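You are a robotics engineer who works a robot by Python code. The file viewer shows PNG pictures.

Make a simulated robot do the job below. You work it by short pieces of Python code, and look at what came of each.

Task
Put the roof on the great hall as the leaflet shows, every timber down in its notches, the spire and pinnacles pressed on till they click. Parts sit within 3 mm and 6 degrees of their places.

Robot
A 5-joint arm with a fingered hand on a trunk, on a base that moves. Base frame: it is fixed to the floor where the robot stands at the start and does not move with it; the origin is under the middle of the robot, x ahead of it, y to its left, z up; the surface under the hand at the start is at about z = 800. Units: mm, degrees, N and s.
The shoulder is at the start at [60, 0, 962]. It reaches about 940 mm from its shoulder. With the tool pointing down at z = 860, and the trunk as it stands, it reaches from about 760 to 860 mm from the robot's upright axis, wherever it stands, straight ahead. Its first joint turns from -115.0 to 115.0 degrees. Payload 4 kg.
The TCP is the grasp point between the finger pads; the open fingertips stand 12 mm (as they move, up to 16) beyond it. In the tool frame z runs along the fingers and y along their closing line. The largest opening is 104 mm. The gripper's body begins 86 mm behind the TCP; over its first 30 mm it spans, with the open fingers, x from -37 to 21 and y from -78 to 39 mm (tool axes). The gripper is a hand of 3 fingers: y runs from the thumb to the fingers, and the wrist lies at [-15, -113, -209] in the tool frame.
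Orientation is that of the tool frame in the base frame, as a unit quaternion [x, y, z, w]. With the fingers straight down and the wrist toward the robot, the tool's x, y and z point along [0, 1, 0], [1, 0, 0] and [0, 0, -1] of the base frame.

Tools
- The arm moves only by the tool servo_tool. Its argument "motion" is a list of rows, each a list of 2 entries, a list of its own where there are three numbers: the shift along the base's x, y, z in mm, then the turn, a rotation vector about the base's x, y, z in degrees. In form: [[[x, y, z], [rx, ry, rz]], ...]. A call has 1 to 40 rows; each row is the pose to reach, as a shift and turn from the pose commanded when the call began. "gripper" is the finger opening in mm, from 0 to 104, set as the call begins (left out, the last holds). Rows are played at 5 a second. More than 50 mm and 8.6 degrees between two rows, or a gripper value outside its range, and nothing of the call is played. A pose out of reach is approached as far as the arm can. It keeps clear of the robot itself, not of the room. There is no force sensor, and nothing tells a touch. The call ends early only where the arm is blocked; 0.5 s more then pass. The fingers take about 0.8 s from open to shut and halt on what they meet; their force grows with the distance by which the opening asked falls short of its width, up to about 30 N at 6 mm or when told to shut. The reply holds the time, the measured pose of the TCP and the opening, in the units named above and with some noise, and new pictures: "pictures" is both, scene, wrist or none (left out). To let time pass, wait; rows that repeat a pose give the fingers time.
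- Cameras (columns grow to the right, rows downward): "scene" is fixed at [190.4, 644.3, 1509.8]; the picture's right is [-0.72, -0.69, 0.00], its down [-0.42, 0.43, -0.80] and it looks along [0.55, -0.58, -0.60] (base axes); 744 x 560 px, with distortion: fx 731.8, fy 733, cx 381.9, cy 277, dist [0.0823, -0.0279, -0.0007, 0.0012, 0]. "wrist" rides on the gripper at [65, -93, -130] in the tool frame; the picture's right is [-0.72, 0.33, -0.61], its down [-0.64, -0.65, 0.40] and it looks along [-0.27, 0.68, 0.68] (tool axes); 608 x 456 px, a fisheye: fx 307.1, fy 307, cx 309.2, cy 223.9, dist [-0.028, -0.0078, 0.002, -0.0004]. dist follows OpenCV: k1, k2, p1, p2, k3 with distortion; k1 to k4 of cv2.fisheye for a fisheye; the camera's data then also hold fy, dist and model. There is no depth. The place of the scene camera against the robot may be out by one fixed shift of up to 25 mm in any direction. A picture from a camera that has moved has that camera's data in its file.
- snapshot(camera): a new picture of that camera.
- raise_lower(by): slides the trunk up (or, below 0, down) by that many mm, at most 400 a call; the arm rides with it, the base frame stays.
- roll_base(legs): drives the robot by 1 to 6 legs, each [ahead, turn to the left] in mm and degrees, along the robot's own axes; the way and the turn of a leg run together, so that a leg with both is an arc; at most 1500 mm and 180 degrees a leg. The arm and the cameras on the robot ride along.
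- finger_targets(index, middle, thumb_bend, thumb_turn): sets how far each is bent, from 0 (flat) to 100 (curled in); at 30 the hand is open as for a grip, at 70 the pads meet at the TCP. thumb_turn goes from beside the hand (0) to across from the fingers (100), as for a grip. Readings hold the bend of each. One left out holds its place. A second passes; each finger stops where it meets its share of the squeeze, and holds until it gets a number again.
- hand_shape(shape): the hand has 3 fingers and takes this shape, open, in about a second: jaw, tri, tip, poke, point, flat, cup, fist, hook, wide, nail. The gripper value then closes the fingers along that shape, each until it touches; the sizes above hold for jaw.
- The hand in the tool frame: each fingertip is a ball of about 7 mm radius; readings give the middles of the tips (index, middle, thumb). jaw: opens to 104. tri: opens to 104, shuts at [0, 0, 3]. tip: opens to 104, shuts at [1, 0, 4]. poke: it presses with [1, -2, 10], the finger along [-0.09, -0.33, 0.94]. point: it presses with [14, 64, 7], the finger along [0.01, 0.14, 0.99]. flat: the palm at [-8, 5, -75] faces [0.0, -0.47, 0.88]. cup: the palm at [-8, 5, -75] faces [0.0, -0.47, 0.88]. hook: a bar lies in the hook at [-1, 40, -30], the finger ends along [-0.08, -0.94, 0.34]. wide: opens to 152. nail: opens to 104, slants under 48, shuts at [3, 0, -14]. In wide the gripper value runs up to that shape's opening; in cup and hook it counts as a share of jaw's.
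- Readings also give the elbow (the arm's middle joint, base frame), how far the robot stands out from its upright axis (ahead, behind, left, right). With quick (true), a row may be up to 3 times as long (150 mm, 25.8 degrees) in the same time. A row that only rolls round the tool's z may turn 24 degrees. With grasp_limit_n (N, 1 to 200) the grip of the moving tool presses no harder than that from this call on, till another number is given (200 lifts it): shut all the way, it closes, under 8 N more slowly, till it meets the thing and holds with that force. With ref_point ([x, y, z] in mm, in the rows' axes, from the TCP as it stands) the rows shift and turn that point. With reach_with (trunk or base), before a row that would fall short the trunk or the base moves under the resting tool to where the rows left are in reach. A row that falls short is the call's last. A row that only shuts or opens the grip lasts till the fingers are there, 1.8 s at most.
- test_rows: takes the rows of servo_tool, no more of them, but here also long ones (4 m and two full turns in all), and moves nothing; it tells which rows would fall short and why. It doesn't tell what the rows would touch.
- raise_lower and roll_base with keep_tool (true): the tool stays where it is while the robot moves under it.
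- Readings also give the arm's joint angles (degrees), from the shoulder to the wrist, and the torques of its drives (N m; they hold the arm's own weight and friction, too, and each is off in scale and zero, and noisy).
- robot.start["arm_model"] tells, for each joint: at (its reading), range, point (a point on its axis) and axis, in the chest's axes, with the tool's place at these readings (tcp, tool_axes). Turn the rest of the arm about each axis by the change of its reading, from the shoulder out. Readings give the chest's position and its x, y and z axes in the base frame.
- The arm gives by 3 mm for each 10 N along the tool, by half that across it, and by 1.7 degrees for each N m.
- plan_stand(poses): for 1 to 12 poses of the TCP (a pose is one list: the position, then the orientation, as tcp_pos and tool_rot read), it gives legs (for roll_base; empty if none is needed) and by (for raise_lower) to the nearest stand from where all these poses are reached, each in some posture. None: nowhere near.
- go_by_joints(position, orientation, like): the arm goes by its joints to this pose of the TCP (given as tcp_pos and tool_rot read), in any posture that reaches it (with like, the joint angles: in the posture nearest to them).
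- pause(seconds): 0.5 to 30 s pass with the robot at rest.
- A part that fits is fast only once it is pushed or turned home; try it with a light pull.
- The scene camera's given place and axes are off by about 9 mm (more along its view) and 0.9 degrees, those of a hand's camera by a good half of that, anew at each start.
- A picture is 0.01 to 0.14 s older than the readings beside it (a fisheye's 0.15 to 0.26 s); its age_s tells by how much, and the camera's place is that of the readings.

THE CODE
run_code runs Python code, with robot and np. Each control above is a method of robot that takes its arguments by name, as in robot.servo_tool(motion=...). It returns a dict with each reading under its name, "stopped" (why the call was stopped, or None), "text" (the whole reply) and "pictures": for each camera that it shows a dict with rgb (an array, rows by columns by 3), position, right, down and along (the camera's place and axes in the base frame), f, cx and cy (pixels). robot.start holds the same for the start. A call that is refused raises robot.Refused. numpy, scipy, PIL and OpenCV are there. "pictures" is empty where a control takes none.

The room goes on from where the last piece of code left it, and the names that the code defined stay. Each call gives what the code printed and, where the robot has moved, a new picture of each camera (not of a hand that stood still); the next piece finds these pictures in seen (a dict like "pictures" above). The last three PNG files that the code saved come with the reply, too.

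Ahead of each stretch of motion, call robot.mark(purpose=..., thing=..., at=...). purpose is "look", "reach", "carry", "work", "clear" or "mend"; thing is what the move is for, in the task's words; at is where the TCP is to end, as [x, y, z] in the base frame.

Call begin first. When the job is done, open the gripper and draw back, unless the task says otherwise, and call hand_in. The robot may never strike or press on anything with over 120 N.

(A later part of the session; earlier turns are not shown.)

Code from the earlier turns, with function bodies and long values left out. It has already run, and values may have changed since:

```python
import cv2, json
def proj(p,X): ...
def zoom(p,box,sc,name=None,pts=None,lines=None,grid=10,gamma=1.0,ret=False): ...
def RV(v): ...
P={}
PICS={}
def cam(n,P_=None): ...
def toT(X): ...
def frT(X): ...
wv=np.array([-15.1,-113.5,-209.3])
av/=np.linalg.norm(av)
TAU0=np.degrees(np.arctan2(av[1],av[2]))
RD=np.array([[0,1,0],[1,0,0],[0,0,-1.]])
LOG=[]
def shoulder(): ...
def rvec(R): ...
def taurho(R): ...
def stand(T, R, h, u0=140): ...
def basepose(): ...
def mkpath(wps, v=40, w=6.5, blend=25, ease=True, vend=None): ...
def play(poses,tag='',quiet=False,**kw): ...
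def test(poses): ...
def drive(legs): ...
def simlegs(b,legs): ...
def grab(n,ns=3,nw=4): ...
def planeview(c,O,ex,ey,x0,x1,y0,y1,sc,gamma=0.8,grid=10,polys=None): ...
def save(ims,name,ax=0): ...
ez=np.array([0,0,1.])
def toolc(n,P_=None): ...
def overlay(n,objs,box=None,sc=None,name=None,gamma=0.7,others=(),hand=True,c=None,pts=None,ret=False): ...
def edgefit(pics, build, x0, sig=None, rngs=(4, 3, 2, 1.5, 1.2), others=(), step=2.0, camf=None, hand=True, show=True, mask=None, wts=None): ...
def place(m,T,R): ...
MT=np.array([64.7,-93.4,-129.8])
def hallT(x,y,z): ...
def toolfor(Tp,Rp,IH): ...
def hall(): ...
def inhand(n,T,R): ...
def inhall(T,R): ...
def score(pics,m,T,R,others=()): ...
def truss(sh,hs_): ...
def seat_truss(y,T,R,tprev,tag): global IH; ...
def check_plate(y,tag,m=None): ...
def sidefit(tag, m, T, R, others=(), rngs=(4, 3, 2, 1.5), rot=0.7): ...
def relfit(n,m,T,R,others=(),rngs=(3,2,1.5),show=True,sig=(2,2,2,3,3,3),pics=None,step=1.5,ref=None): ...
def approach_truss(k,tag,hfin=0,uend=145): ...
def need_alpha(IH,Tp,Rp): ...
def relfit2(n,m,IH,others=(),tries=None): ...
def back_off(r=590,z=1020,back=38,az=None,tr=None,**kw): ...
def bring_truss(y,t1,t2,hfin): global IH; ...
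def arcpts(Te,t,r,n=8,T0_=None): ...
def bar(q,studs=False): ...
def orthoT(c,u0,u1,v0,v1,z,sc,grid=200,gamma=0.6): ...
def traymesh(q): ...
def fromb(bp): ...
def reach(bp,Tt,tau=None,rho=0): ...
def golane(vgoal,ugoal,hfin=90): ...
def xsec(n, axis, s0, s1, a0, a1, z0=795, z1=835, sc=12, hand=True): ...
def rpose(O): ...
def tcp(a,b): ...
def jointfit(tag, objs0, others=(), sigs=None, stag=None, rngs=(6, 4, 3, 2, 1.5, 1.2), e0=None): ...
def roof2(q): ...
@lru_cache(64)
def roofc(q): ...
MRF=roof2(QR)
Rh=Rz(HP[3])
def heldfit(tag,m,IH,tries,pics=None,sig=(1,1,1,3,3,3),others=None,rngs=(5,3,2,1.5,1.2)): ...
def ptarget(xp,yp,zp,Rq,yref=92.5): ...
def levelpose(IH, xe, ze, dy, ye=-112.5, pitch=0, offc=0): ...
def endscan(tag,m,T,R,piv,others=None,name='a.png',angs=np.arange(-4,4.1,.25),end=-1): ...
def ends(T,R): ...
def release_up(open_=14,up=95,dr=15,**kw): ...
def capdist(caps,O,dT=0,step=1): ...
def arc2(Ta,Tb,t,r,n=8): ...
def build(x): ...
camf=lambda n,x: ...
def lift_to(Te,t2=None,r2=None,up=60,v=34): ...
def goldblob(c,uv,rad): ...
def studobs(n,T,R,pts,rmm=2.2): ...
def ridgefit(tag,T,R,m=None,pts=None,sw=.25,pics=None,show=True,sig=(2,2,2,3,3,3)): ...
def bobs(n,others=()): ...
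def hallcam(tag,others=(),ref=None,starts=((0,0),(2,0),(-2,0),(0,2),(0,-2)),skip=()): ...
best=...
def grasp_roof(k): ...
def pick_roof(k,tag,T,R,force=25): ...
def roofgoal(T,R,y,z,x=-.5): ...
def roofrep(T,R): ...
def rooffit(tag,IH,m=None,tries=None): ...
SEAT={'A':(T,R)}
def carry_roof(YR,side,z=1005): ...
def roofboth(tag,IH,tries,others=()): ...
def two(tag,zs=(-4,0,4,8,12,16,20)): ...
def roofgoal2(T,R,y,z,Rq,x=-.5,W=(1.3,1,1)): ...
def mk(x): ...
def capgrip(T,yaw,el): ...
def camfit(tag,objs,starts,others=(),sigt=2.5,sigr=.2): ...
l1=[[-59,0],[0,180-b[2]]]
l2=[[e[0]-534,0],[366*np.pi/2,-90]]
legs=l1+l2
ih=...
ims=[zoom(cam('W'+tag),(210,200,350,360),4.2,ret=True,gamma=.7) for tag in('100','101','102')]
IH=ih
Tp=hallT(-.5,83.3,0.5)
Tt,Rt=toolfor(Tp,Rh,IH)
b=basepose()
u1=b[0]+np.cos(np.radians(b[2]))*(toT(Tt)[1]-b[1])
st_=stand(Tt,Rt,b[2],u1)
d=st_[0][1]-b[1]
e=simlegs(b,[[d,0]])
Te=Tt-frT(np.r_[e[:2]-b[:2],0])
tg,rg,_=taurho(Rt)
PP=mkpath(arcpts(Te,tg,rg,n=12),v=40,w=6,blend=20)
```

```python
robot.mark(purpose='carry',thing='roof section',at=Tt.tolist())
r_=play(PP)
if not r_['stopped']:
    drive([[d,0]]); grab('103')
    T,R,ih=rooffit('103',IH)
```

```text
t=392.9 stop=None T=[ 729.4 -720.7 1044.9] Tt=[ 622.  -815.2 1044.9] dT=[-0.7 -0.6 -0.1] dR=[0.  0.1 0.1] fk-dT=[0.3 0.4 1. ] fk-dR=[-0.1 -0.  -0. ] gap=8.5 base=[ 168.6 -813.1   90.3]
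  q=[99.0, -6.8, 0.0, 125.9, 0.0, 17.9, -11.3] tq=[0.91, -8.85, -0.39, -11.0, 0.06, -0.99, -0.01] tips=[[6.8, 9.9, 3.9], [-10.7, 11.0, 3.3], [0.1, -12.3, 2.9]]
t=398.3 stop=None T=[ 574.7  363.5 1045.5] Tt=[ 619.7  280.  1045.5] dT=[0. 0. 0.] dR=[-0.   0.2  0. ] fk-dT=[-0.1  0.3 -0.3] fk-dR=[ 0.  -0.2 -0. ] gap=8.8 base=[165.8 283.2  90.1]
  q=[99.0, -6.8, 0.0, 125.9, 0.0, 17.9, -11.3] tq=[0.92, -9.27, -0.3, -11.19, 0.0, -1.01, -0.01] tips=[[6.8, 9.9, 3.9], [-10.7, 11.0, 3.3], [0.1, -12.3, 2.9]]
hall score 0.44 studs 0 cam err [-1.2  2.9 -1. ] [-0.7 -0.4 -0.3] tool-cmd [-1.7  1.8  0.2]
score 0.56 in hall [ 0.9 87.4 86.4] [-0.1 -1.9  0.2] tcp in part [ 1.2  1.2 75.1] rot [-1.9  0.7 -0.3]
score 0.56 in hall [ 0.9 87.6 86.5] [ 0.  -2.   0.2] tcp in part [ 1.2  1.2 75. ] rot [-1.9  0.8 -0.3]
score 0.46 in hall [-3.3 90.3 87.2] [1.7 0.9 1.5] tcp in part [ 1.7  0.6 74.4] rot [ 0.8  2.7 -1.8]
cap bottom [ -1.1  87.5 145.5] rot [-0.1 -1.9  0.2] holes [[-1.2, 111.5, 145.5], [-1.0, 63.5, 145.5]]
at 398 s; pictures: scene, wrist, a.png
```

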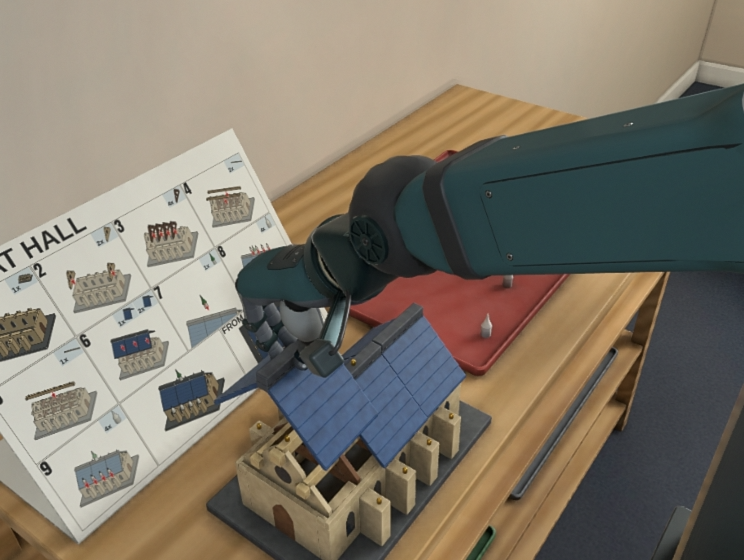

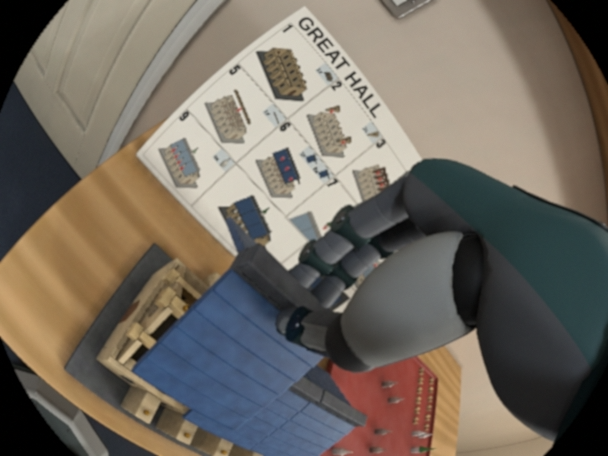

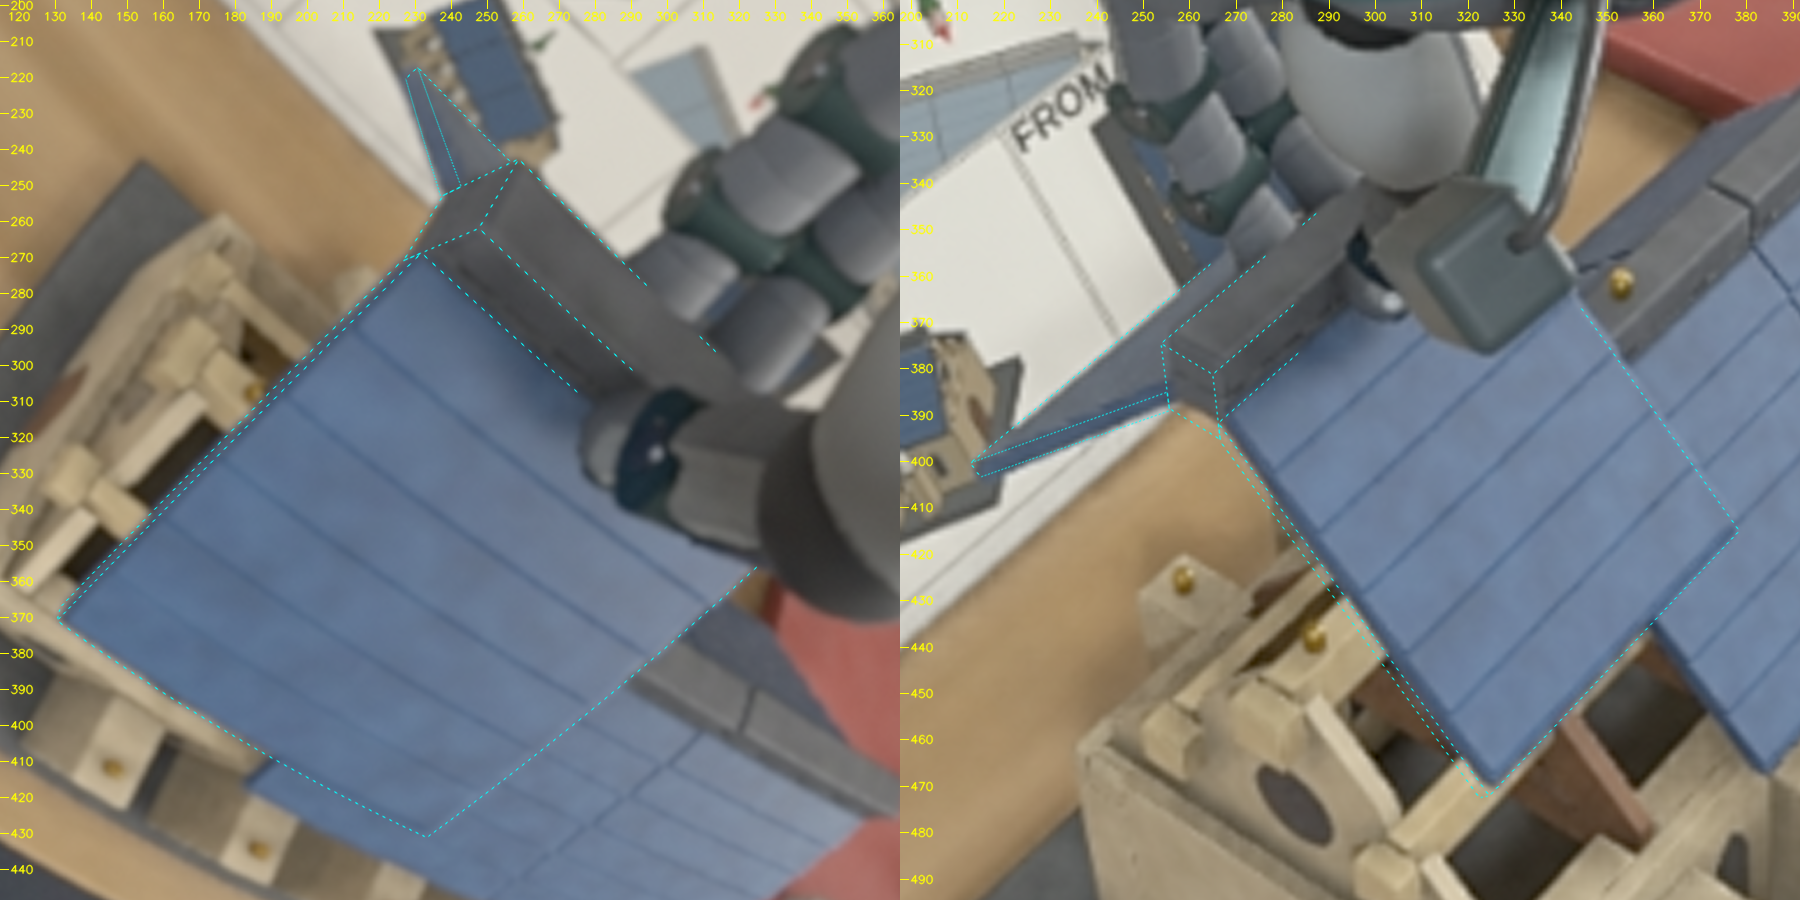

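```python
Tc,t,r=roofgoal2(T,R,84.0,72,Rh)
PP=mkpath([(Tc,t,r)],v=20); print(len(PP))
play(PP); grab('104'); T,R,ih=rooffit('104',ih)
```

```text
left error [ 0. -0.  0.] shift [  1.1  -3.5 -73.6]
6
t=400.0 stop=None T=[574.8 358.7 970.9] Tt=[619.1 275.2 970.9] dT=[-1.5 -1.4 -1. ] dR=[-0.1 -0.1  0.1] fk-dT=[ 0.9  1.  -0.1] fk-dR=[-0.   0.1 -0. ] gap=8.8 base=[166.1 282.6  90.1]
  q=[99.4, 0.8, 0.0, 130.7, 0.0, 7.4, -11.8] tq=[0.27, -10.5, -0.33, -9.83, 0.05, -1.05, 0.04] tips=[[6.8, 9.9, 3.9], [-10.7, 11.0, 3.3], [0.1, -12.3, 2.9]]
hall score 0.77 studs 1 cam err [0.1 0.3 0.1] [-0.1  0.1 -0.1] tool-cmd [-1.  -1.9 -1. ]
score 0.64 in hall [-0.1 81.4 12. ] [0.7 0.2 1.4] tcp in part [ 1.2  1.  74.7] rot [-0.3  0.2 -1. ]
score 0.63 in hall [-0.2 81.6 12.2] [0.7 0.2 1.2] tcp in part [ 1.3  0.8 74.5] rot [-0.2  0.2 -0.8]
score 0.6 in hall [-0.  81.1 11.7] [0.4 0.1 0.7] tcp in part [ 1.2  1.  75. ] rot [-0.2 -0.2 -0.3]
cap bottom [ 0.1 80.7 71.1] rot [0.7 0.2 1.4] holes [[-0.5, 104.7, 71.4], [0.7, 56.7, 70.8]]
at 400 s; pictures: scene, wrist, a.png
```

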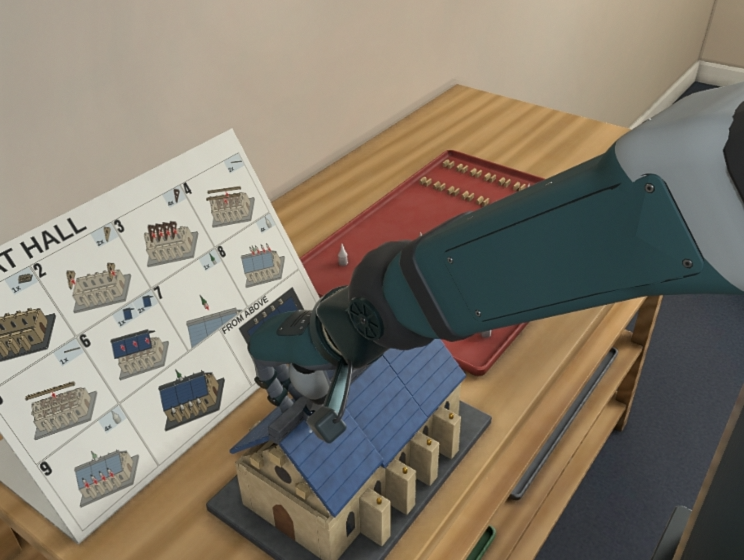

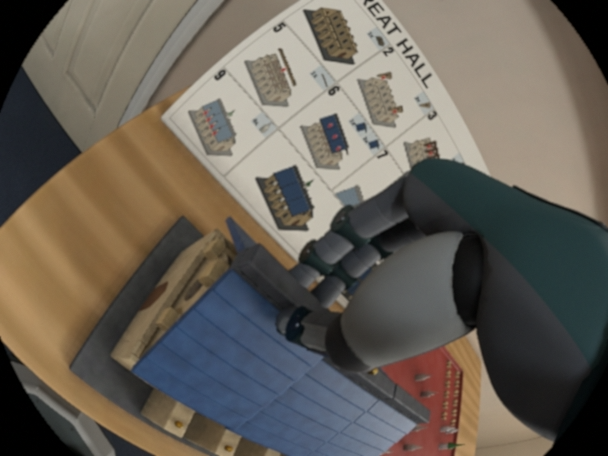

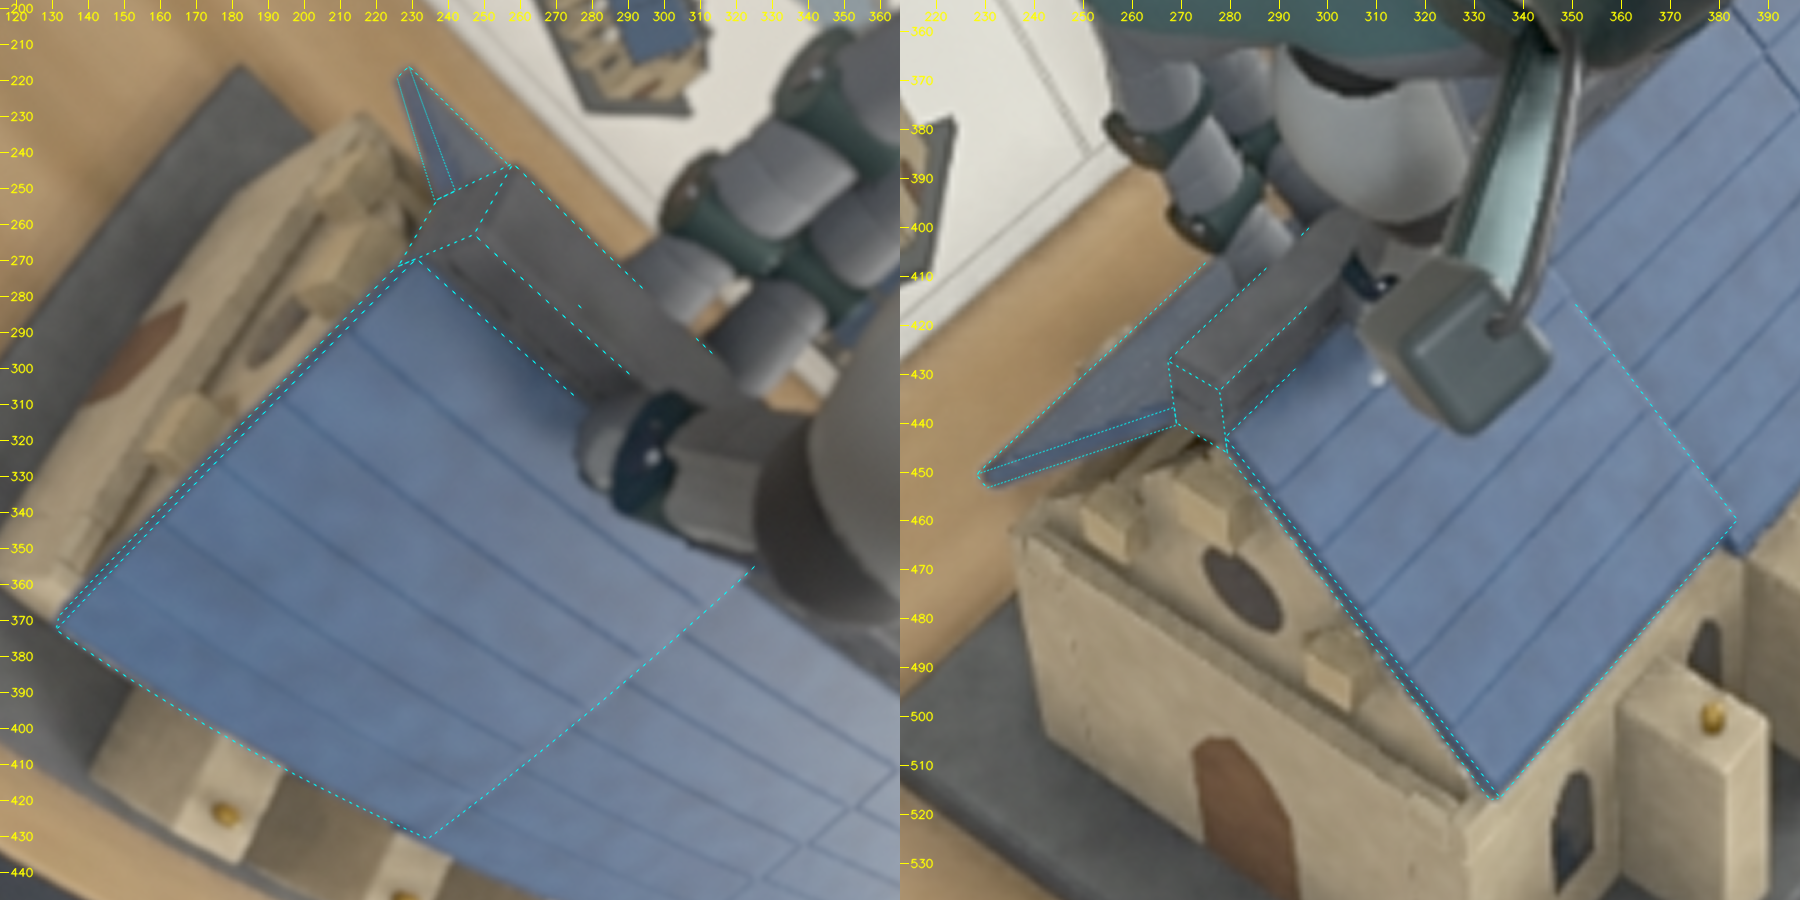

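```python
e0=(P['e_tW104'].copy(),P['e_rW104'].copy())
for pics in(['W104'],['S104'],['W104','S104']):
    print(pics); T_,R_,_=heldfit('104',MRF,ih,[(0,0,0),(0,0,1),(0,0,-1),(1,0,0),(-1,0,0)],pics=pics,sig=(1,1,1,2,2,2),rngs=(3,2,1.5,1.2,1)); roofrep(T_,R_)
print('C',inhall(*SEAT['C']))
for n in('W104','S104'):
    print(n,score([n],MRF,*SEAT['C'],[hall(),place(MRF,T,R)]))
a=overlay('W104',[place(MRF,*SEAT['C'])],box=(170,330,400,456),sc=6,ret=True,others=[place(MRF,T,R)]); b=zoom(cam('W104'),(170,330,400,456),6,ret=True,gamma=.7)
save([a,b],'a.png',0)
```

```text
['W104']
score 0.56 in hall [ 0.1 81.5 12. ] [0.6 0.1 1.3] tcp in part [ 1.   0.8 74.7] rot [-0.1 -0.2  0.1]
score 0.56 in hall [ 0.1 81.4 12. ] [0.6 0.1 1.3] tcp in part [ 1.   0.8 74.7] rot [-0.1 -0.2  0.1]
score 0.56 in hall [ 0.1 81.5 12. ] [0.6 0.1 1.1] tcp in part [ 1.1  0.8 74.7] rot [-0.1 -0.1  0.2]
cap bottom [ 0.3 80.9 71.1] rot [0.6 0.1 1.3] holes [[-0.3, 104.9, 71.4], [0.8, 56.9, 70.9]]
['S104']
score 0.76 in hall [-0.3 81.  11.9] [0.6 0.2 1.2] tcp in part [ 1.4  1.4 74.8] rot [-0.  -0.1  0.1]
score 0.76 in hall [-0.3 81.  11.9] [0.6 0.2 1.2] tcp in part [ 1.4  1.4 74.8] rot [-0.  -0.1  0.1]
score 0.76 in hall [-0.3 80.9 11.9] [0.6 0.2 1.2] tcp in part [ 1.4  1.4 74.8] rot [-0.  -0.1  0.1]
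cap bottom [-0.1 80.3 71. ] rot [0.6 0.2 1.2] holes [[-0.6, 104.3, 71.3], [0.4, 56.3, 70.7]]
['W104', 'S104']
score 0.64 in hall [-0.1 81.4 12. ] [0.7 0.2 1.4] tcp in part [ 1.1  1.1 74.7] rot [-0.  0. -0.]
score 0.64 in hall [-0.1 81.4 12. ] [0.7 0.2 1.4] tcp in part [ 1.1  1.1 74.7] rot [-0.  0. -0.]
score 0.64 in hall [ 0.  81.3 11.8] [0.8 0.2 1.4] tcp in part [ 1.1  1.3 74.9] rot [-0.   0.1 -0. ]
cap bottom [ 0.1 80.6 71.1] rot [0.7 0.2 1.4] holes [[-0.4, 104.6, 71.4], [0.7, 56.6, 70.8]]
C (array([-0.2,  0.4,  0.6]), array([ 0.4, -0.7,  0.1]))
W104 0.7102254704679724
S104 0.9300211127199323
at 400 s; pictures: a.png
```

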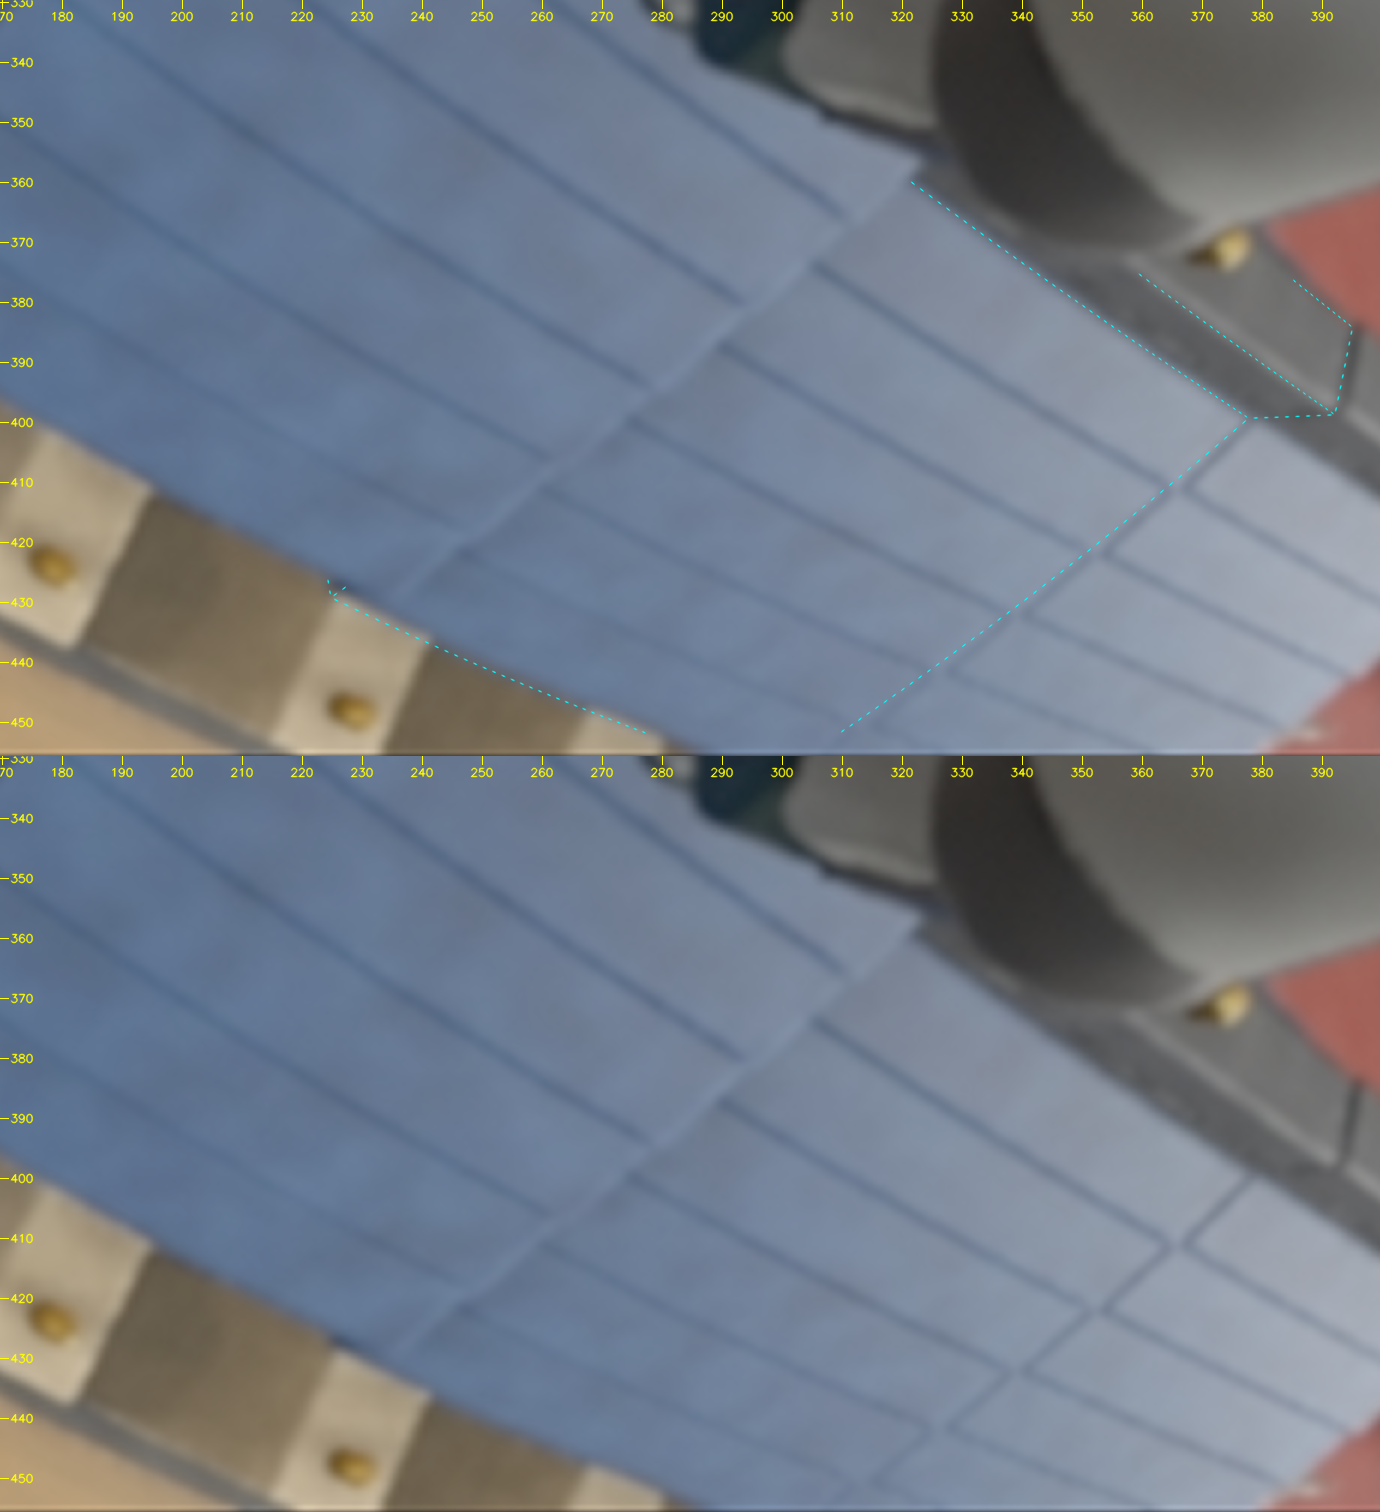

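```python
Rq=Rh@RV([1.3,0,0.5])
Tc,t,r=roofgoal2(T,R,80.6,66.3,Rq,x=-.3)
play(mkpath([(Tc,t,r)],v=4)); grab('105'); T,R,ih=rooffit('105',ih)
```

```text
left error [ 0. -0.  0.] shift [-0.4 -0.3 -4.8]
t=400.9 stop=None T=[576.1 358.7 966.7] Tt=[620.4 275.  966.7] dT=[ 0.2 -1.1 -0.4] dR=[-0.1  0.2 -0. ] fk-dT=[-0.6  0.1 -1.5] fk-dR=[ 0.   0.  -0.1] gap=8.8 base=[166.3 282.6  90.1]
  q=[99.6, 1.4, 0.0, 131.1, 0.0, 6.5, -10.7] tq=[0.47, -11.06, -0.31, -9.82, 0.02, -1.05, -0.02] tips=[[6.8, 9.9, 3.9], [-10.7, 11.0, 3.3], [0.1, -12.3, 2.9]]
hall score 0.75 studs 1 cam err [ 0.7 -0.5  0.6] [-0.1  0.1 -0.1] tool-cmd [-0.8 -2.  -0.6]
score 0.57 in hall [-0.1 82.2  7.3] [1.6 0.1 0.4] tcp in part [ 1.  1. 75.] rot [0.  0.2 0. ]
score 0.57 in hall [-0.1 82.2  7.4] [1.6 0.1 0.4] tcp in part [ 1.1  1.  75. ] rot [0.  0.2 0. ]
score 0.57 in hall [-0.1 82.1  7.3] [1.6 0.1 0.4] tcp in part [ 1.1  1.  75. ] rot [0.  0.2 0. ]
cap bottom [ 0.  80.5 66.4] rot [1.6 0.1 0.4] holes [[-0.1, 104.5, 67.1], [0.2, 56.6, 65.8]]
at 401 s; pictures: scene, wrist, a.png
```

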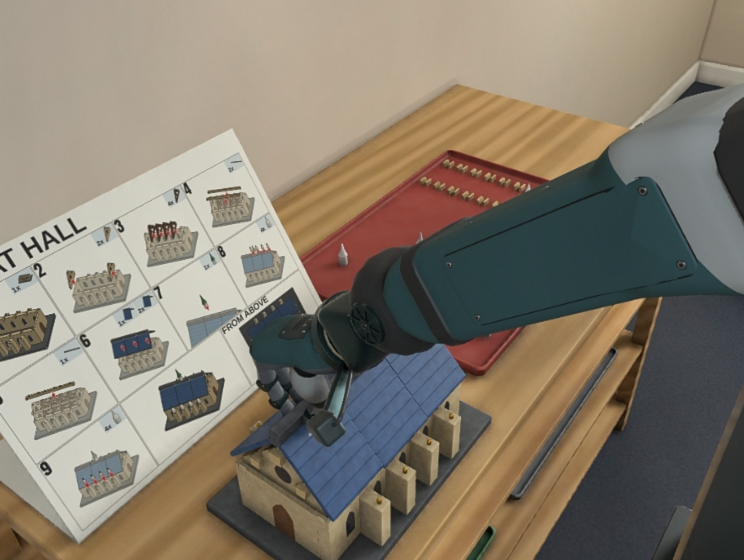

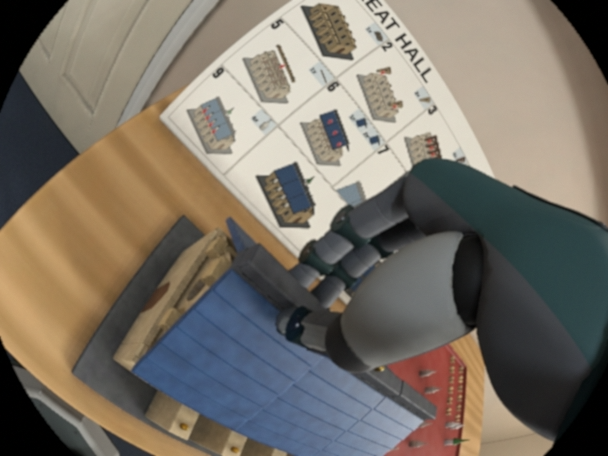

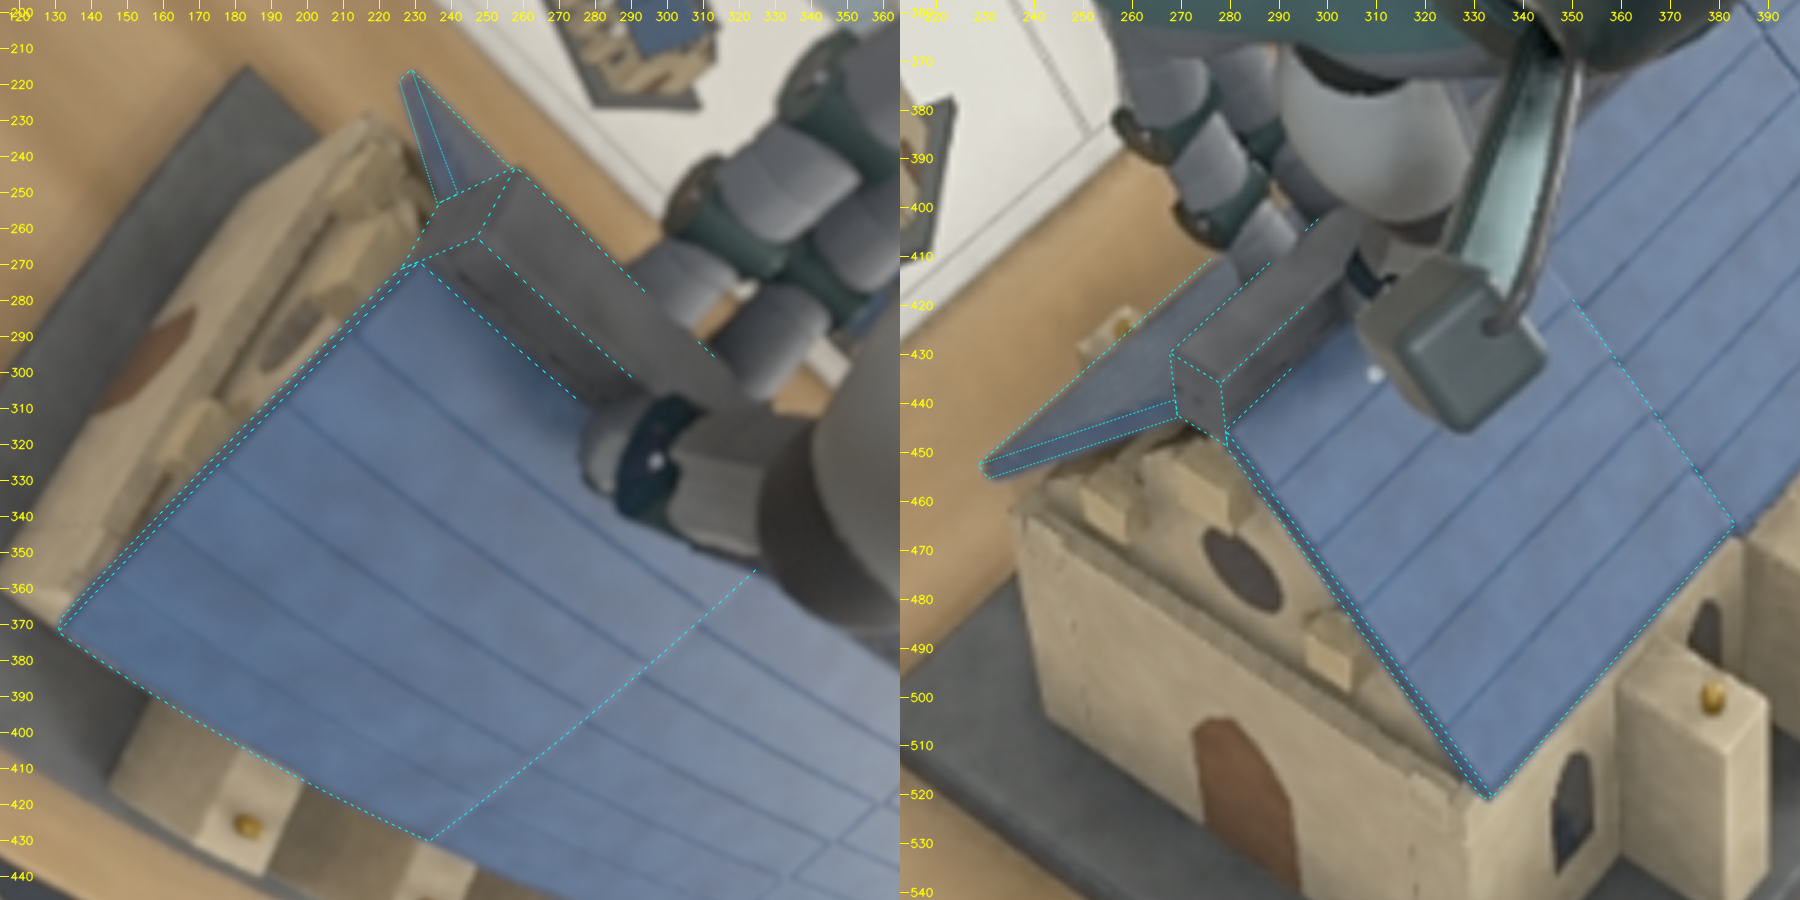

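```python
Rq=Rh@RV([1.1,0,0.7])
Tc,t,r=roofgoal2(T,R,80.3,58.8,Rq,x=-.3)
play(mkpath([(Tc,t,r)],v=3)); grab('106'); T,R,ih=rooffit('106',ih)
```

```text
left error [ 0.1 -0.   0.1] shift [-0.4 -0.1 -7.6]
t=402.0 stop=None T=[574.2 359.3 960.1] Tt=[618.6 275.9 960.1] dT=[-1.3 -0.3  0.6] dR=[-0.2 -0.1 -0. ] fk-dT=[ 1.1 -0.1 -1. ] fk-dR=[0.1 0.1 0.1] gap=9.4 base=[166.1 282.6  90.1]
  q=[99.5, 2.0, 0.0, 131.8, 0.0, 4.8, -11.3] tq=[0.81, -9.76, -0.32, -8.7, 0.02, -0.82, -0.01] tips=[[6.8, 9.9, 3.9], [-11.1, 10.5, 2.7], [0.1, -12.3, 2.9]]
hall score 0.77 studs 1 cam err [-0.  -0.8  0.1] [ 0.2  0.  -0.3] tool-cmd [-0.8 -2.1  0.3]
score 0.67 in hall [-0.1 79.8  0.5] [ 0.  -0.2  0.3] tcp in part [ 1.   1.1 75.1] rot [ 0.  -1.3  0.5]
score 0.67 in hall [-0.1 79.8  0.6] [-0.  -0.2  0.2] tcp in part [ 1.   1.1 75. ] rot [-0.  -1.4  0.5]
score 0.66 in hall [-0.1 79.8  0.6] [-0.1 -0.2  0.1] tcp in part [ 1.  1. 75.] rot [-0.  -1.4  0.6]
cap bottom [-0.3 79.8 59.6] rot [ 0.  -0.2  0.3] holes [[-0.4, 103.8, 59.7], [-0.1, 55.8, 59.6]]
at 402 s; pictures: scene, wrist, a.png
```

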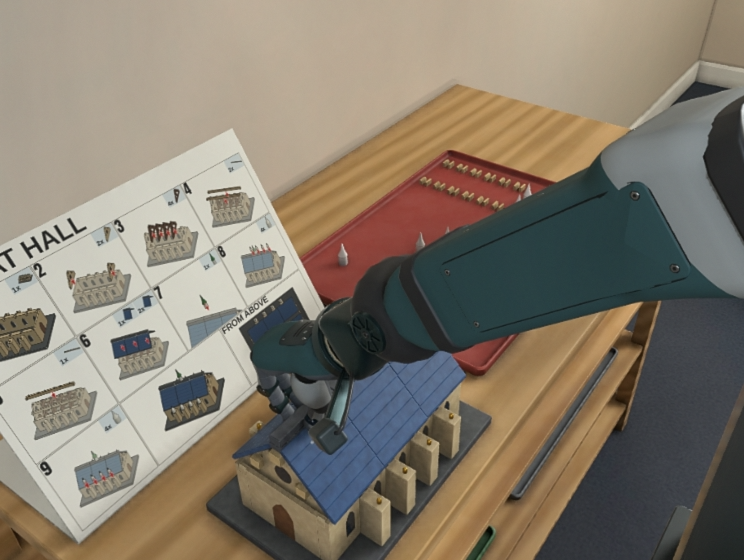

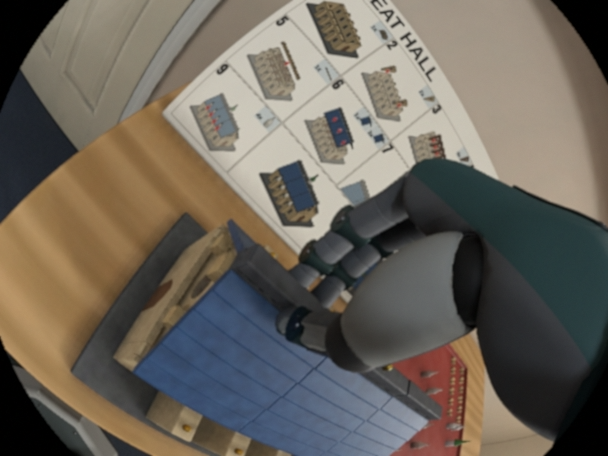

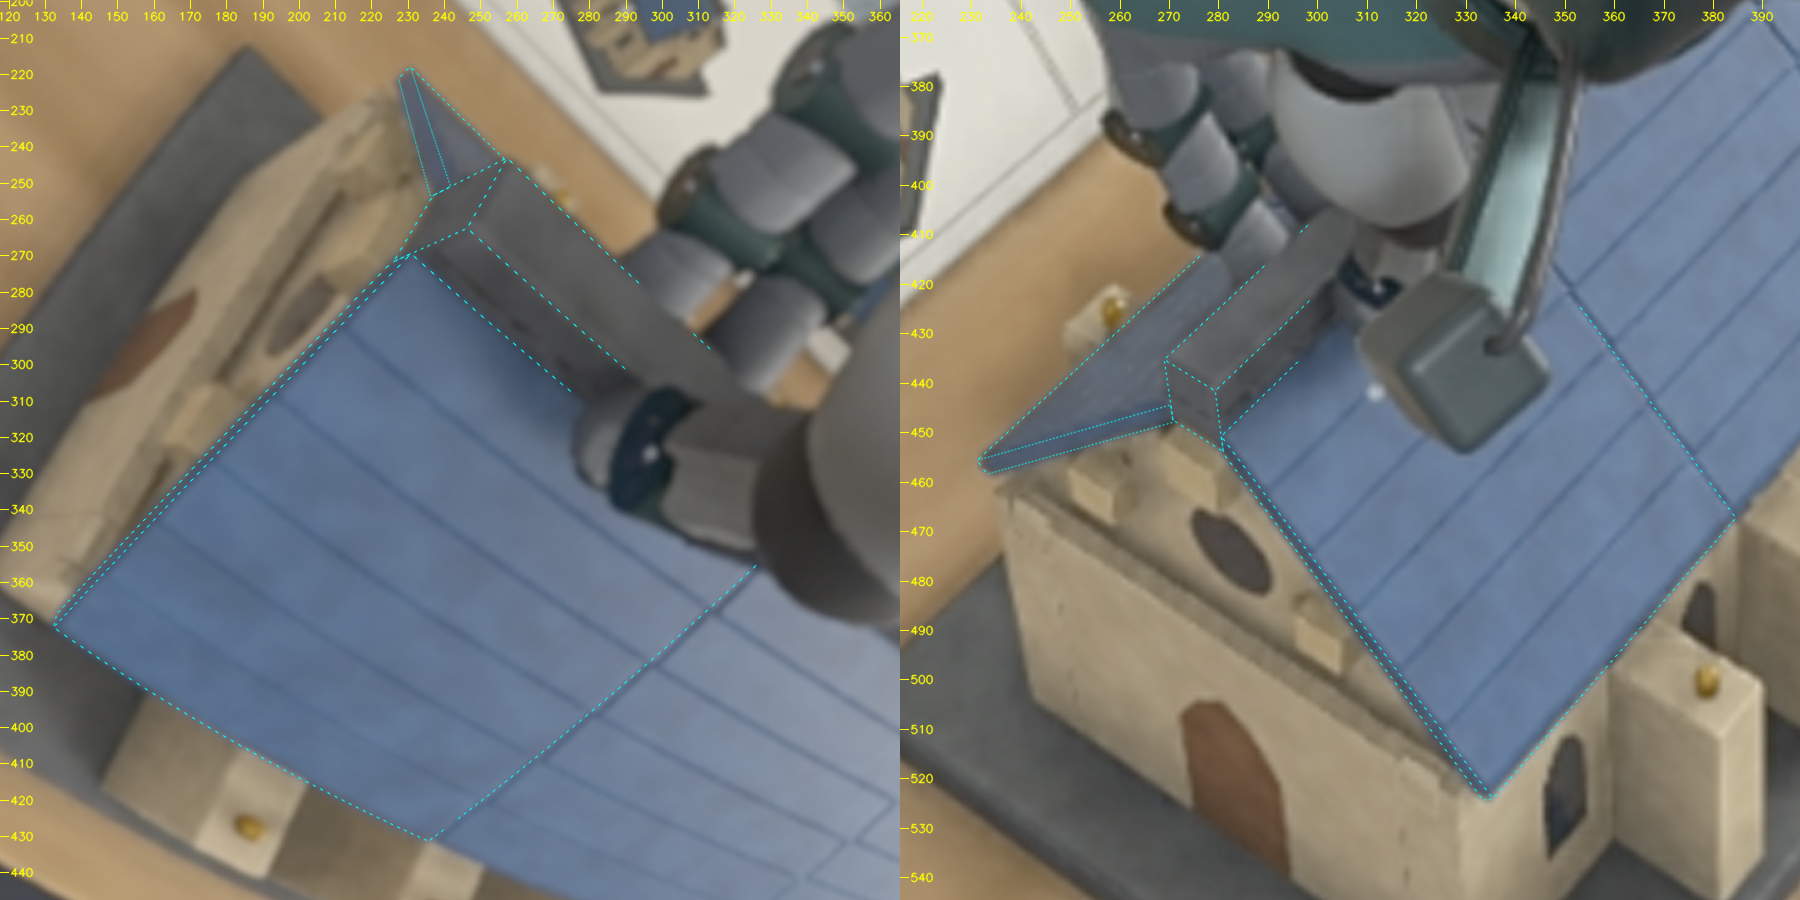

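```python
SEAT['B']=(T,R)
pins={k:P['p_pin%s tip'%k] for k in 'ABCDEFGH'}; print({k:v.round(1).tolist() for k,v in pins.items()}, P['p_spire'])
best=[]
for n in PICS:
    if n[0]!='W': continue
    c=cam(n)
    for k,p in list(pins.items())+[('S',P['p_spire'])]:
        X=np.r_[p[:2],825.]; d=np.linalg.norm(X-c['position']); uv=proj(c,X[None])[0]
        if 20<uv[0]<590 and 20<uv[1]<436 and (X-c['position'])@c['along']>0: best.append((round(d),n,k,uv.round().tolist(),round(np.degrees(np.arcsin((c['position'][2]-825)/d)))))
best.sort(); print(*best[:40],sep='\n'); print(*[b for b in best if b[2]=='S'][:10],sep='\n')
```

```text
Traceback (most recent call last):
  File "code163", line 2, in <module>
    pins={k:P['p_pin%s tip'%k] for k in 'ABCDEFGH'}; print({k:v.round(1).tolist() for k,v in pins.items()}, P['p_spire'])
            ~^^^^^^^^^^^^^^^^^
KeyError: 'p_pinD tip'
at 402 s; pictures: none, as the robot has not moved
```

```python
pins={k:np.array(v,float) for k,v in dict(A=(613,2),B=(656,-109),C=(701,-108),D=(789,-125),E=(810,-83),F=(878,23),G=(765,-285),H=(773,-324),S=(720.5,-299)).items()}
best=[]
for n in PICS:
    if n[0]!='W': continue
    try: c=cam(n)
    except Exception: continue
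    for k,p in pins.items():
        X=np.r_[p[:2],825.]; d=np.linalg.norm(X-c['position']); uv=proj(c,X[None])[0]
        if 20<uv[0]<590 and 20<uv[1]<436 and (X-c['position'])@c['along']>0: best.append((round(d),n,k,uv.round().tolist(),round(np.degrees(np.arcsin((c['position'][2]-825)/d)))))
best.sort(); print(*best[:36],sep='\n'); print(*[b for b in best if b[2]=='S'][:12],sep='\n')
```

```text
(129, 'W52', 'F', [217.0, 303.0], 65)
(132, 'W51', 'F', [220.0, 299.0], 64)
(145, 'W4', 'G', [189.0, 380.0], 44)
(145, 'W5', 'G', [188.0, 380.0], 44)
(149, 'W3', 'D', [62.0, 71.0], 61)
(165, 'W50', 'F', [198.0, 300.0], 68)
(167, 'W42', 'D', [110.0, 41.0], 52)
(169, 'W30', 'G', [128.0, 408.0], 51)
(176, 'W4', 'H', [234.0, 406.0], 35)
(176, 'W5', 'H', [233.0, 406.0], 35)
(177, 'W3', 'G', [172.0, 379.0], 47)
(180, 'W42', 'S', [162.0, 400.0], 47)
(182, 'W42', 'G', [192.0, 330.0], 46)
(186, 'W71', 'B', [101.0, 62.0], 38)
(186, 'W87', 'C', [73.0, 255.0], 72)
(189, 'W99', 'D', [144.0, 212.0], 57)
(196, 'W30', 'H', [176.0, 431.0], 42)
(201, 'W62', 'F', [164.0, 57.0], 35)
(203, 'W71', 'S', [370.0, 243.0], 35)
(207, 'W3', 'H', [212.0, 403.0], 39)
(210, 'W100', 'D', [134.0, 219.0], 59)
(210, 'W42', 'H', [227.0, 360.0], 39)
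(211, 'W87', 'D', [194.0, 205.0], 57)
(212, 'W71', 'C', [158.0, 43.0], 33)
(213, 'W99', 'E', [204.0, 206.0], 48)
(218, 'W98', 'D', [137.0, 231.0], 61)
(219, 'W70', 'B', [89.0, 114.0], 47)
(222, 'W6', 'G', [99.0, 330.0], 62)
(223, 'W86', 'B', [32.0, 313.0], 75)
(223, 'W86', 'C', [77.0, 275.0], 75)
(225, 'W99', 'C', [95.0, 99.0], 45)
(228, 'W6', 'S', [75.0, 387.0], 60)
(230, 'W61', 'F', [148.0, 98.0], 43)
(232, 'W100', 'E', [190.0, 212.0], 51)
(232, 'W70', 'S', [324.0, 262.0], 44)
(232, 'W87', 'G', [322.0, 395.0], 50)
(180, 'W42', 'S', [162.0, 400.0], 47)
(203, 'W71', 'S', [370.0, 243.0], 35)
(228, 'W6', 'S', [75.0, 387.0], 60)
(232, 'W70', 'S', [324.0, 262.0], 44)
(275, 'W29', 'S', [22.0, 158.0], 76)
(281, 'W23', 'S', [39.0, 323.0], 72)
(302, 'W17', 'S', [26.0, 61.0], 62)
(308, 'W2', 'S', [140.0, 385.0], 56)
(322, 'W72', 'S', [241.0, 313.0], 60)
(339, 'W88', 'S', [235.0, 321.0], 63)
(340, 'W89', 'S', [235.0, 319.0], 63)
(340, 'W90', 'S', [234.0, 319.0], 64)
at 402 s; pictures: none, as the robot has not moved
```

```python
def sideview(n,p,z0=800,z1=850,w=16,sc=10,grid=5,polys=None,gamma=1):
    c=cam(n); d=np.r_[p[:2]-c['position'][:2],0]; d/=np.linalg.norm(d); ex=np.array([d[1],-d[0],0])
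    im=planeview(c,np.r_[p[:2],806.5],ex,ez,-w,w,z0-806.5,z1-806.5,sc,gamma=gamma,grid=grid,polys=polys)
    im=np.ascontiguousarray(im); cv2.putText(im,n,(40,30),0,.6,(0,255,0),2); return im
ims=[sideview(n,pins[k],792,852) for n,k in[('W4','G'),('W4','H'),('W71','B'),('W62','F'),('W71','C'),('S101','A')]]
save(ims,'a.png',1)
ims=[sideview(n,pins[k],792,880) for n,k in[('W42','S'),('W71','S'),('W70','S'),('W6','S'),('S101','S')]]
save(ims,'b.png',1)
```

```text
at 402 s; pictures: a.png, b.png
```

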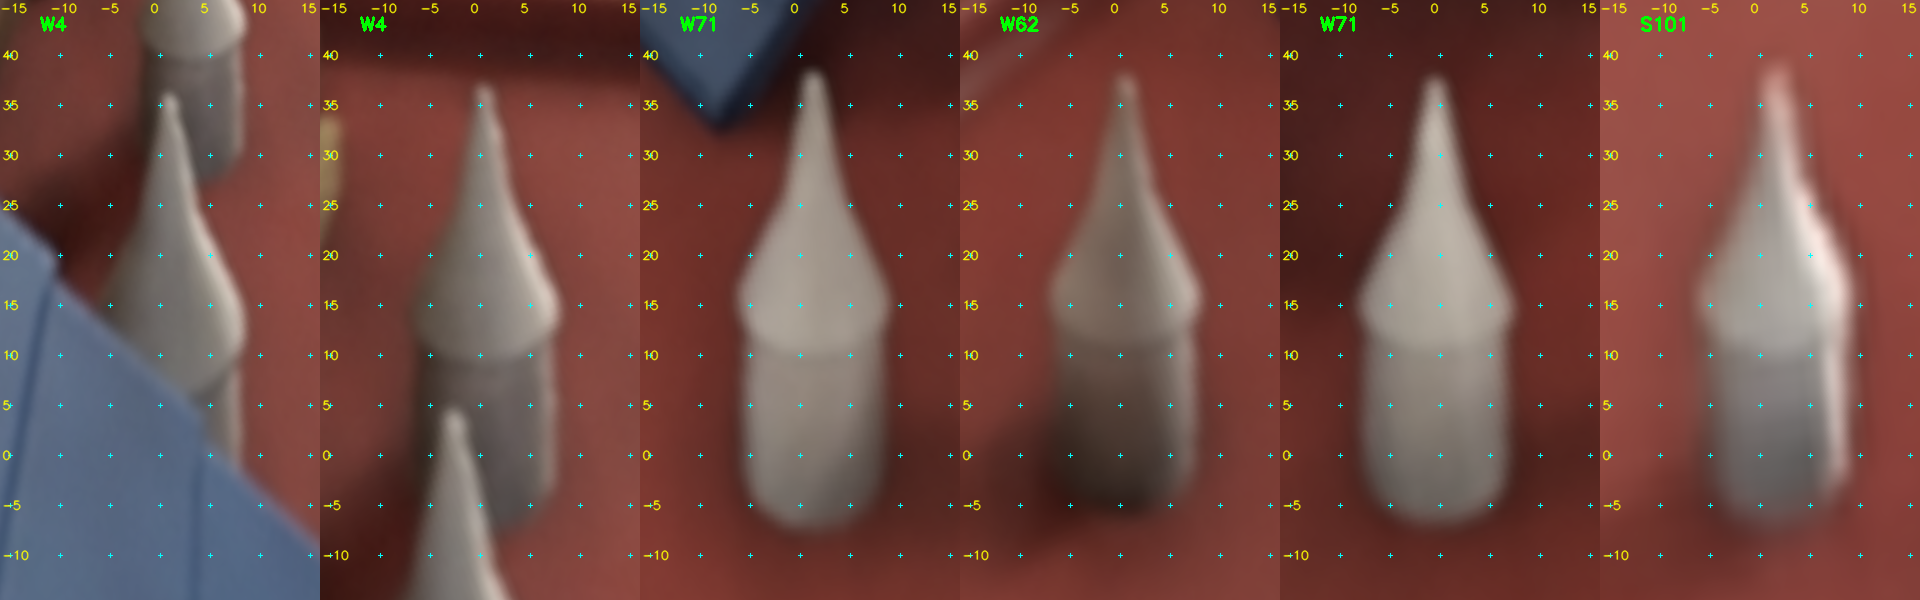

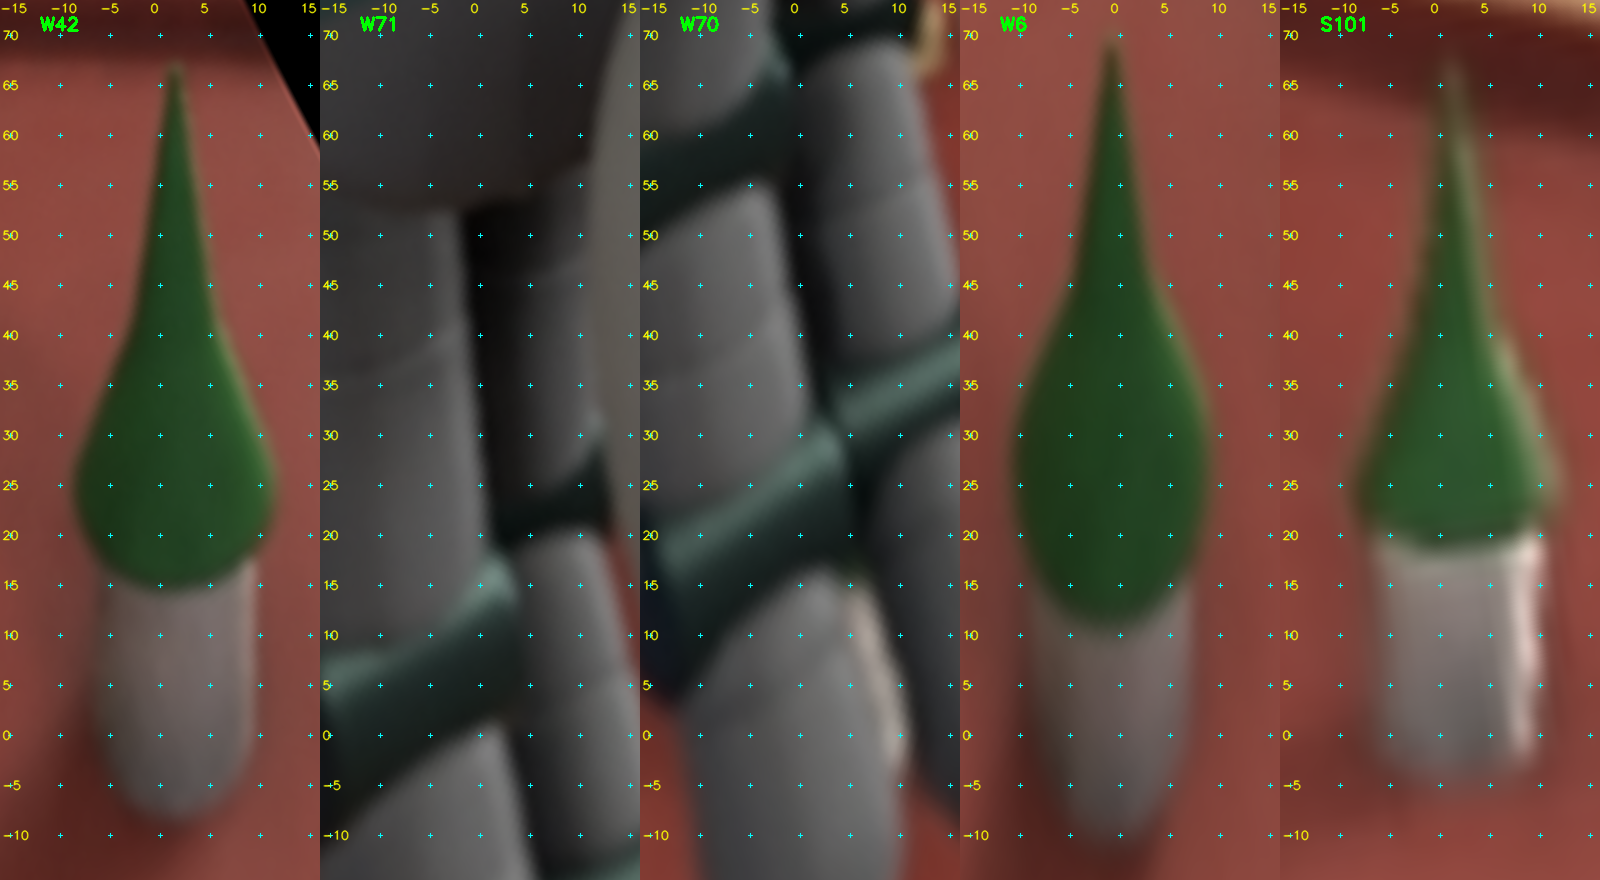

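```python
print(np.unique(MRF.V[:,[0,2]].round(1),axis=0)); print('av',av,'wv',wv,'MT',MT,TAU0)
```

```text
[[-68.6   2.6]
 [-66.1   0. ]
 [ -6.4  58.4]
 [ -6.4  59.1]
 [ -6.4  63.5]
 [ -6.4  76.4]
 [  6.4  58.4]
 [  6.4  59.1]
 [  6.4  63.5]
 [  6.4  76.4]
 [ 66.1   0. ]
 [ 68.6   2.6]]
av [0.  0.6 0.8] wv [ -15.1 -113.5 -209.3] MT [  64.7  -93.4 -129.8] 36.99708897976842
at 402 s; pictures: none, as the robot has not moved
```

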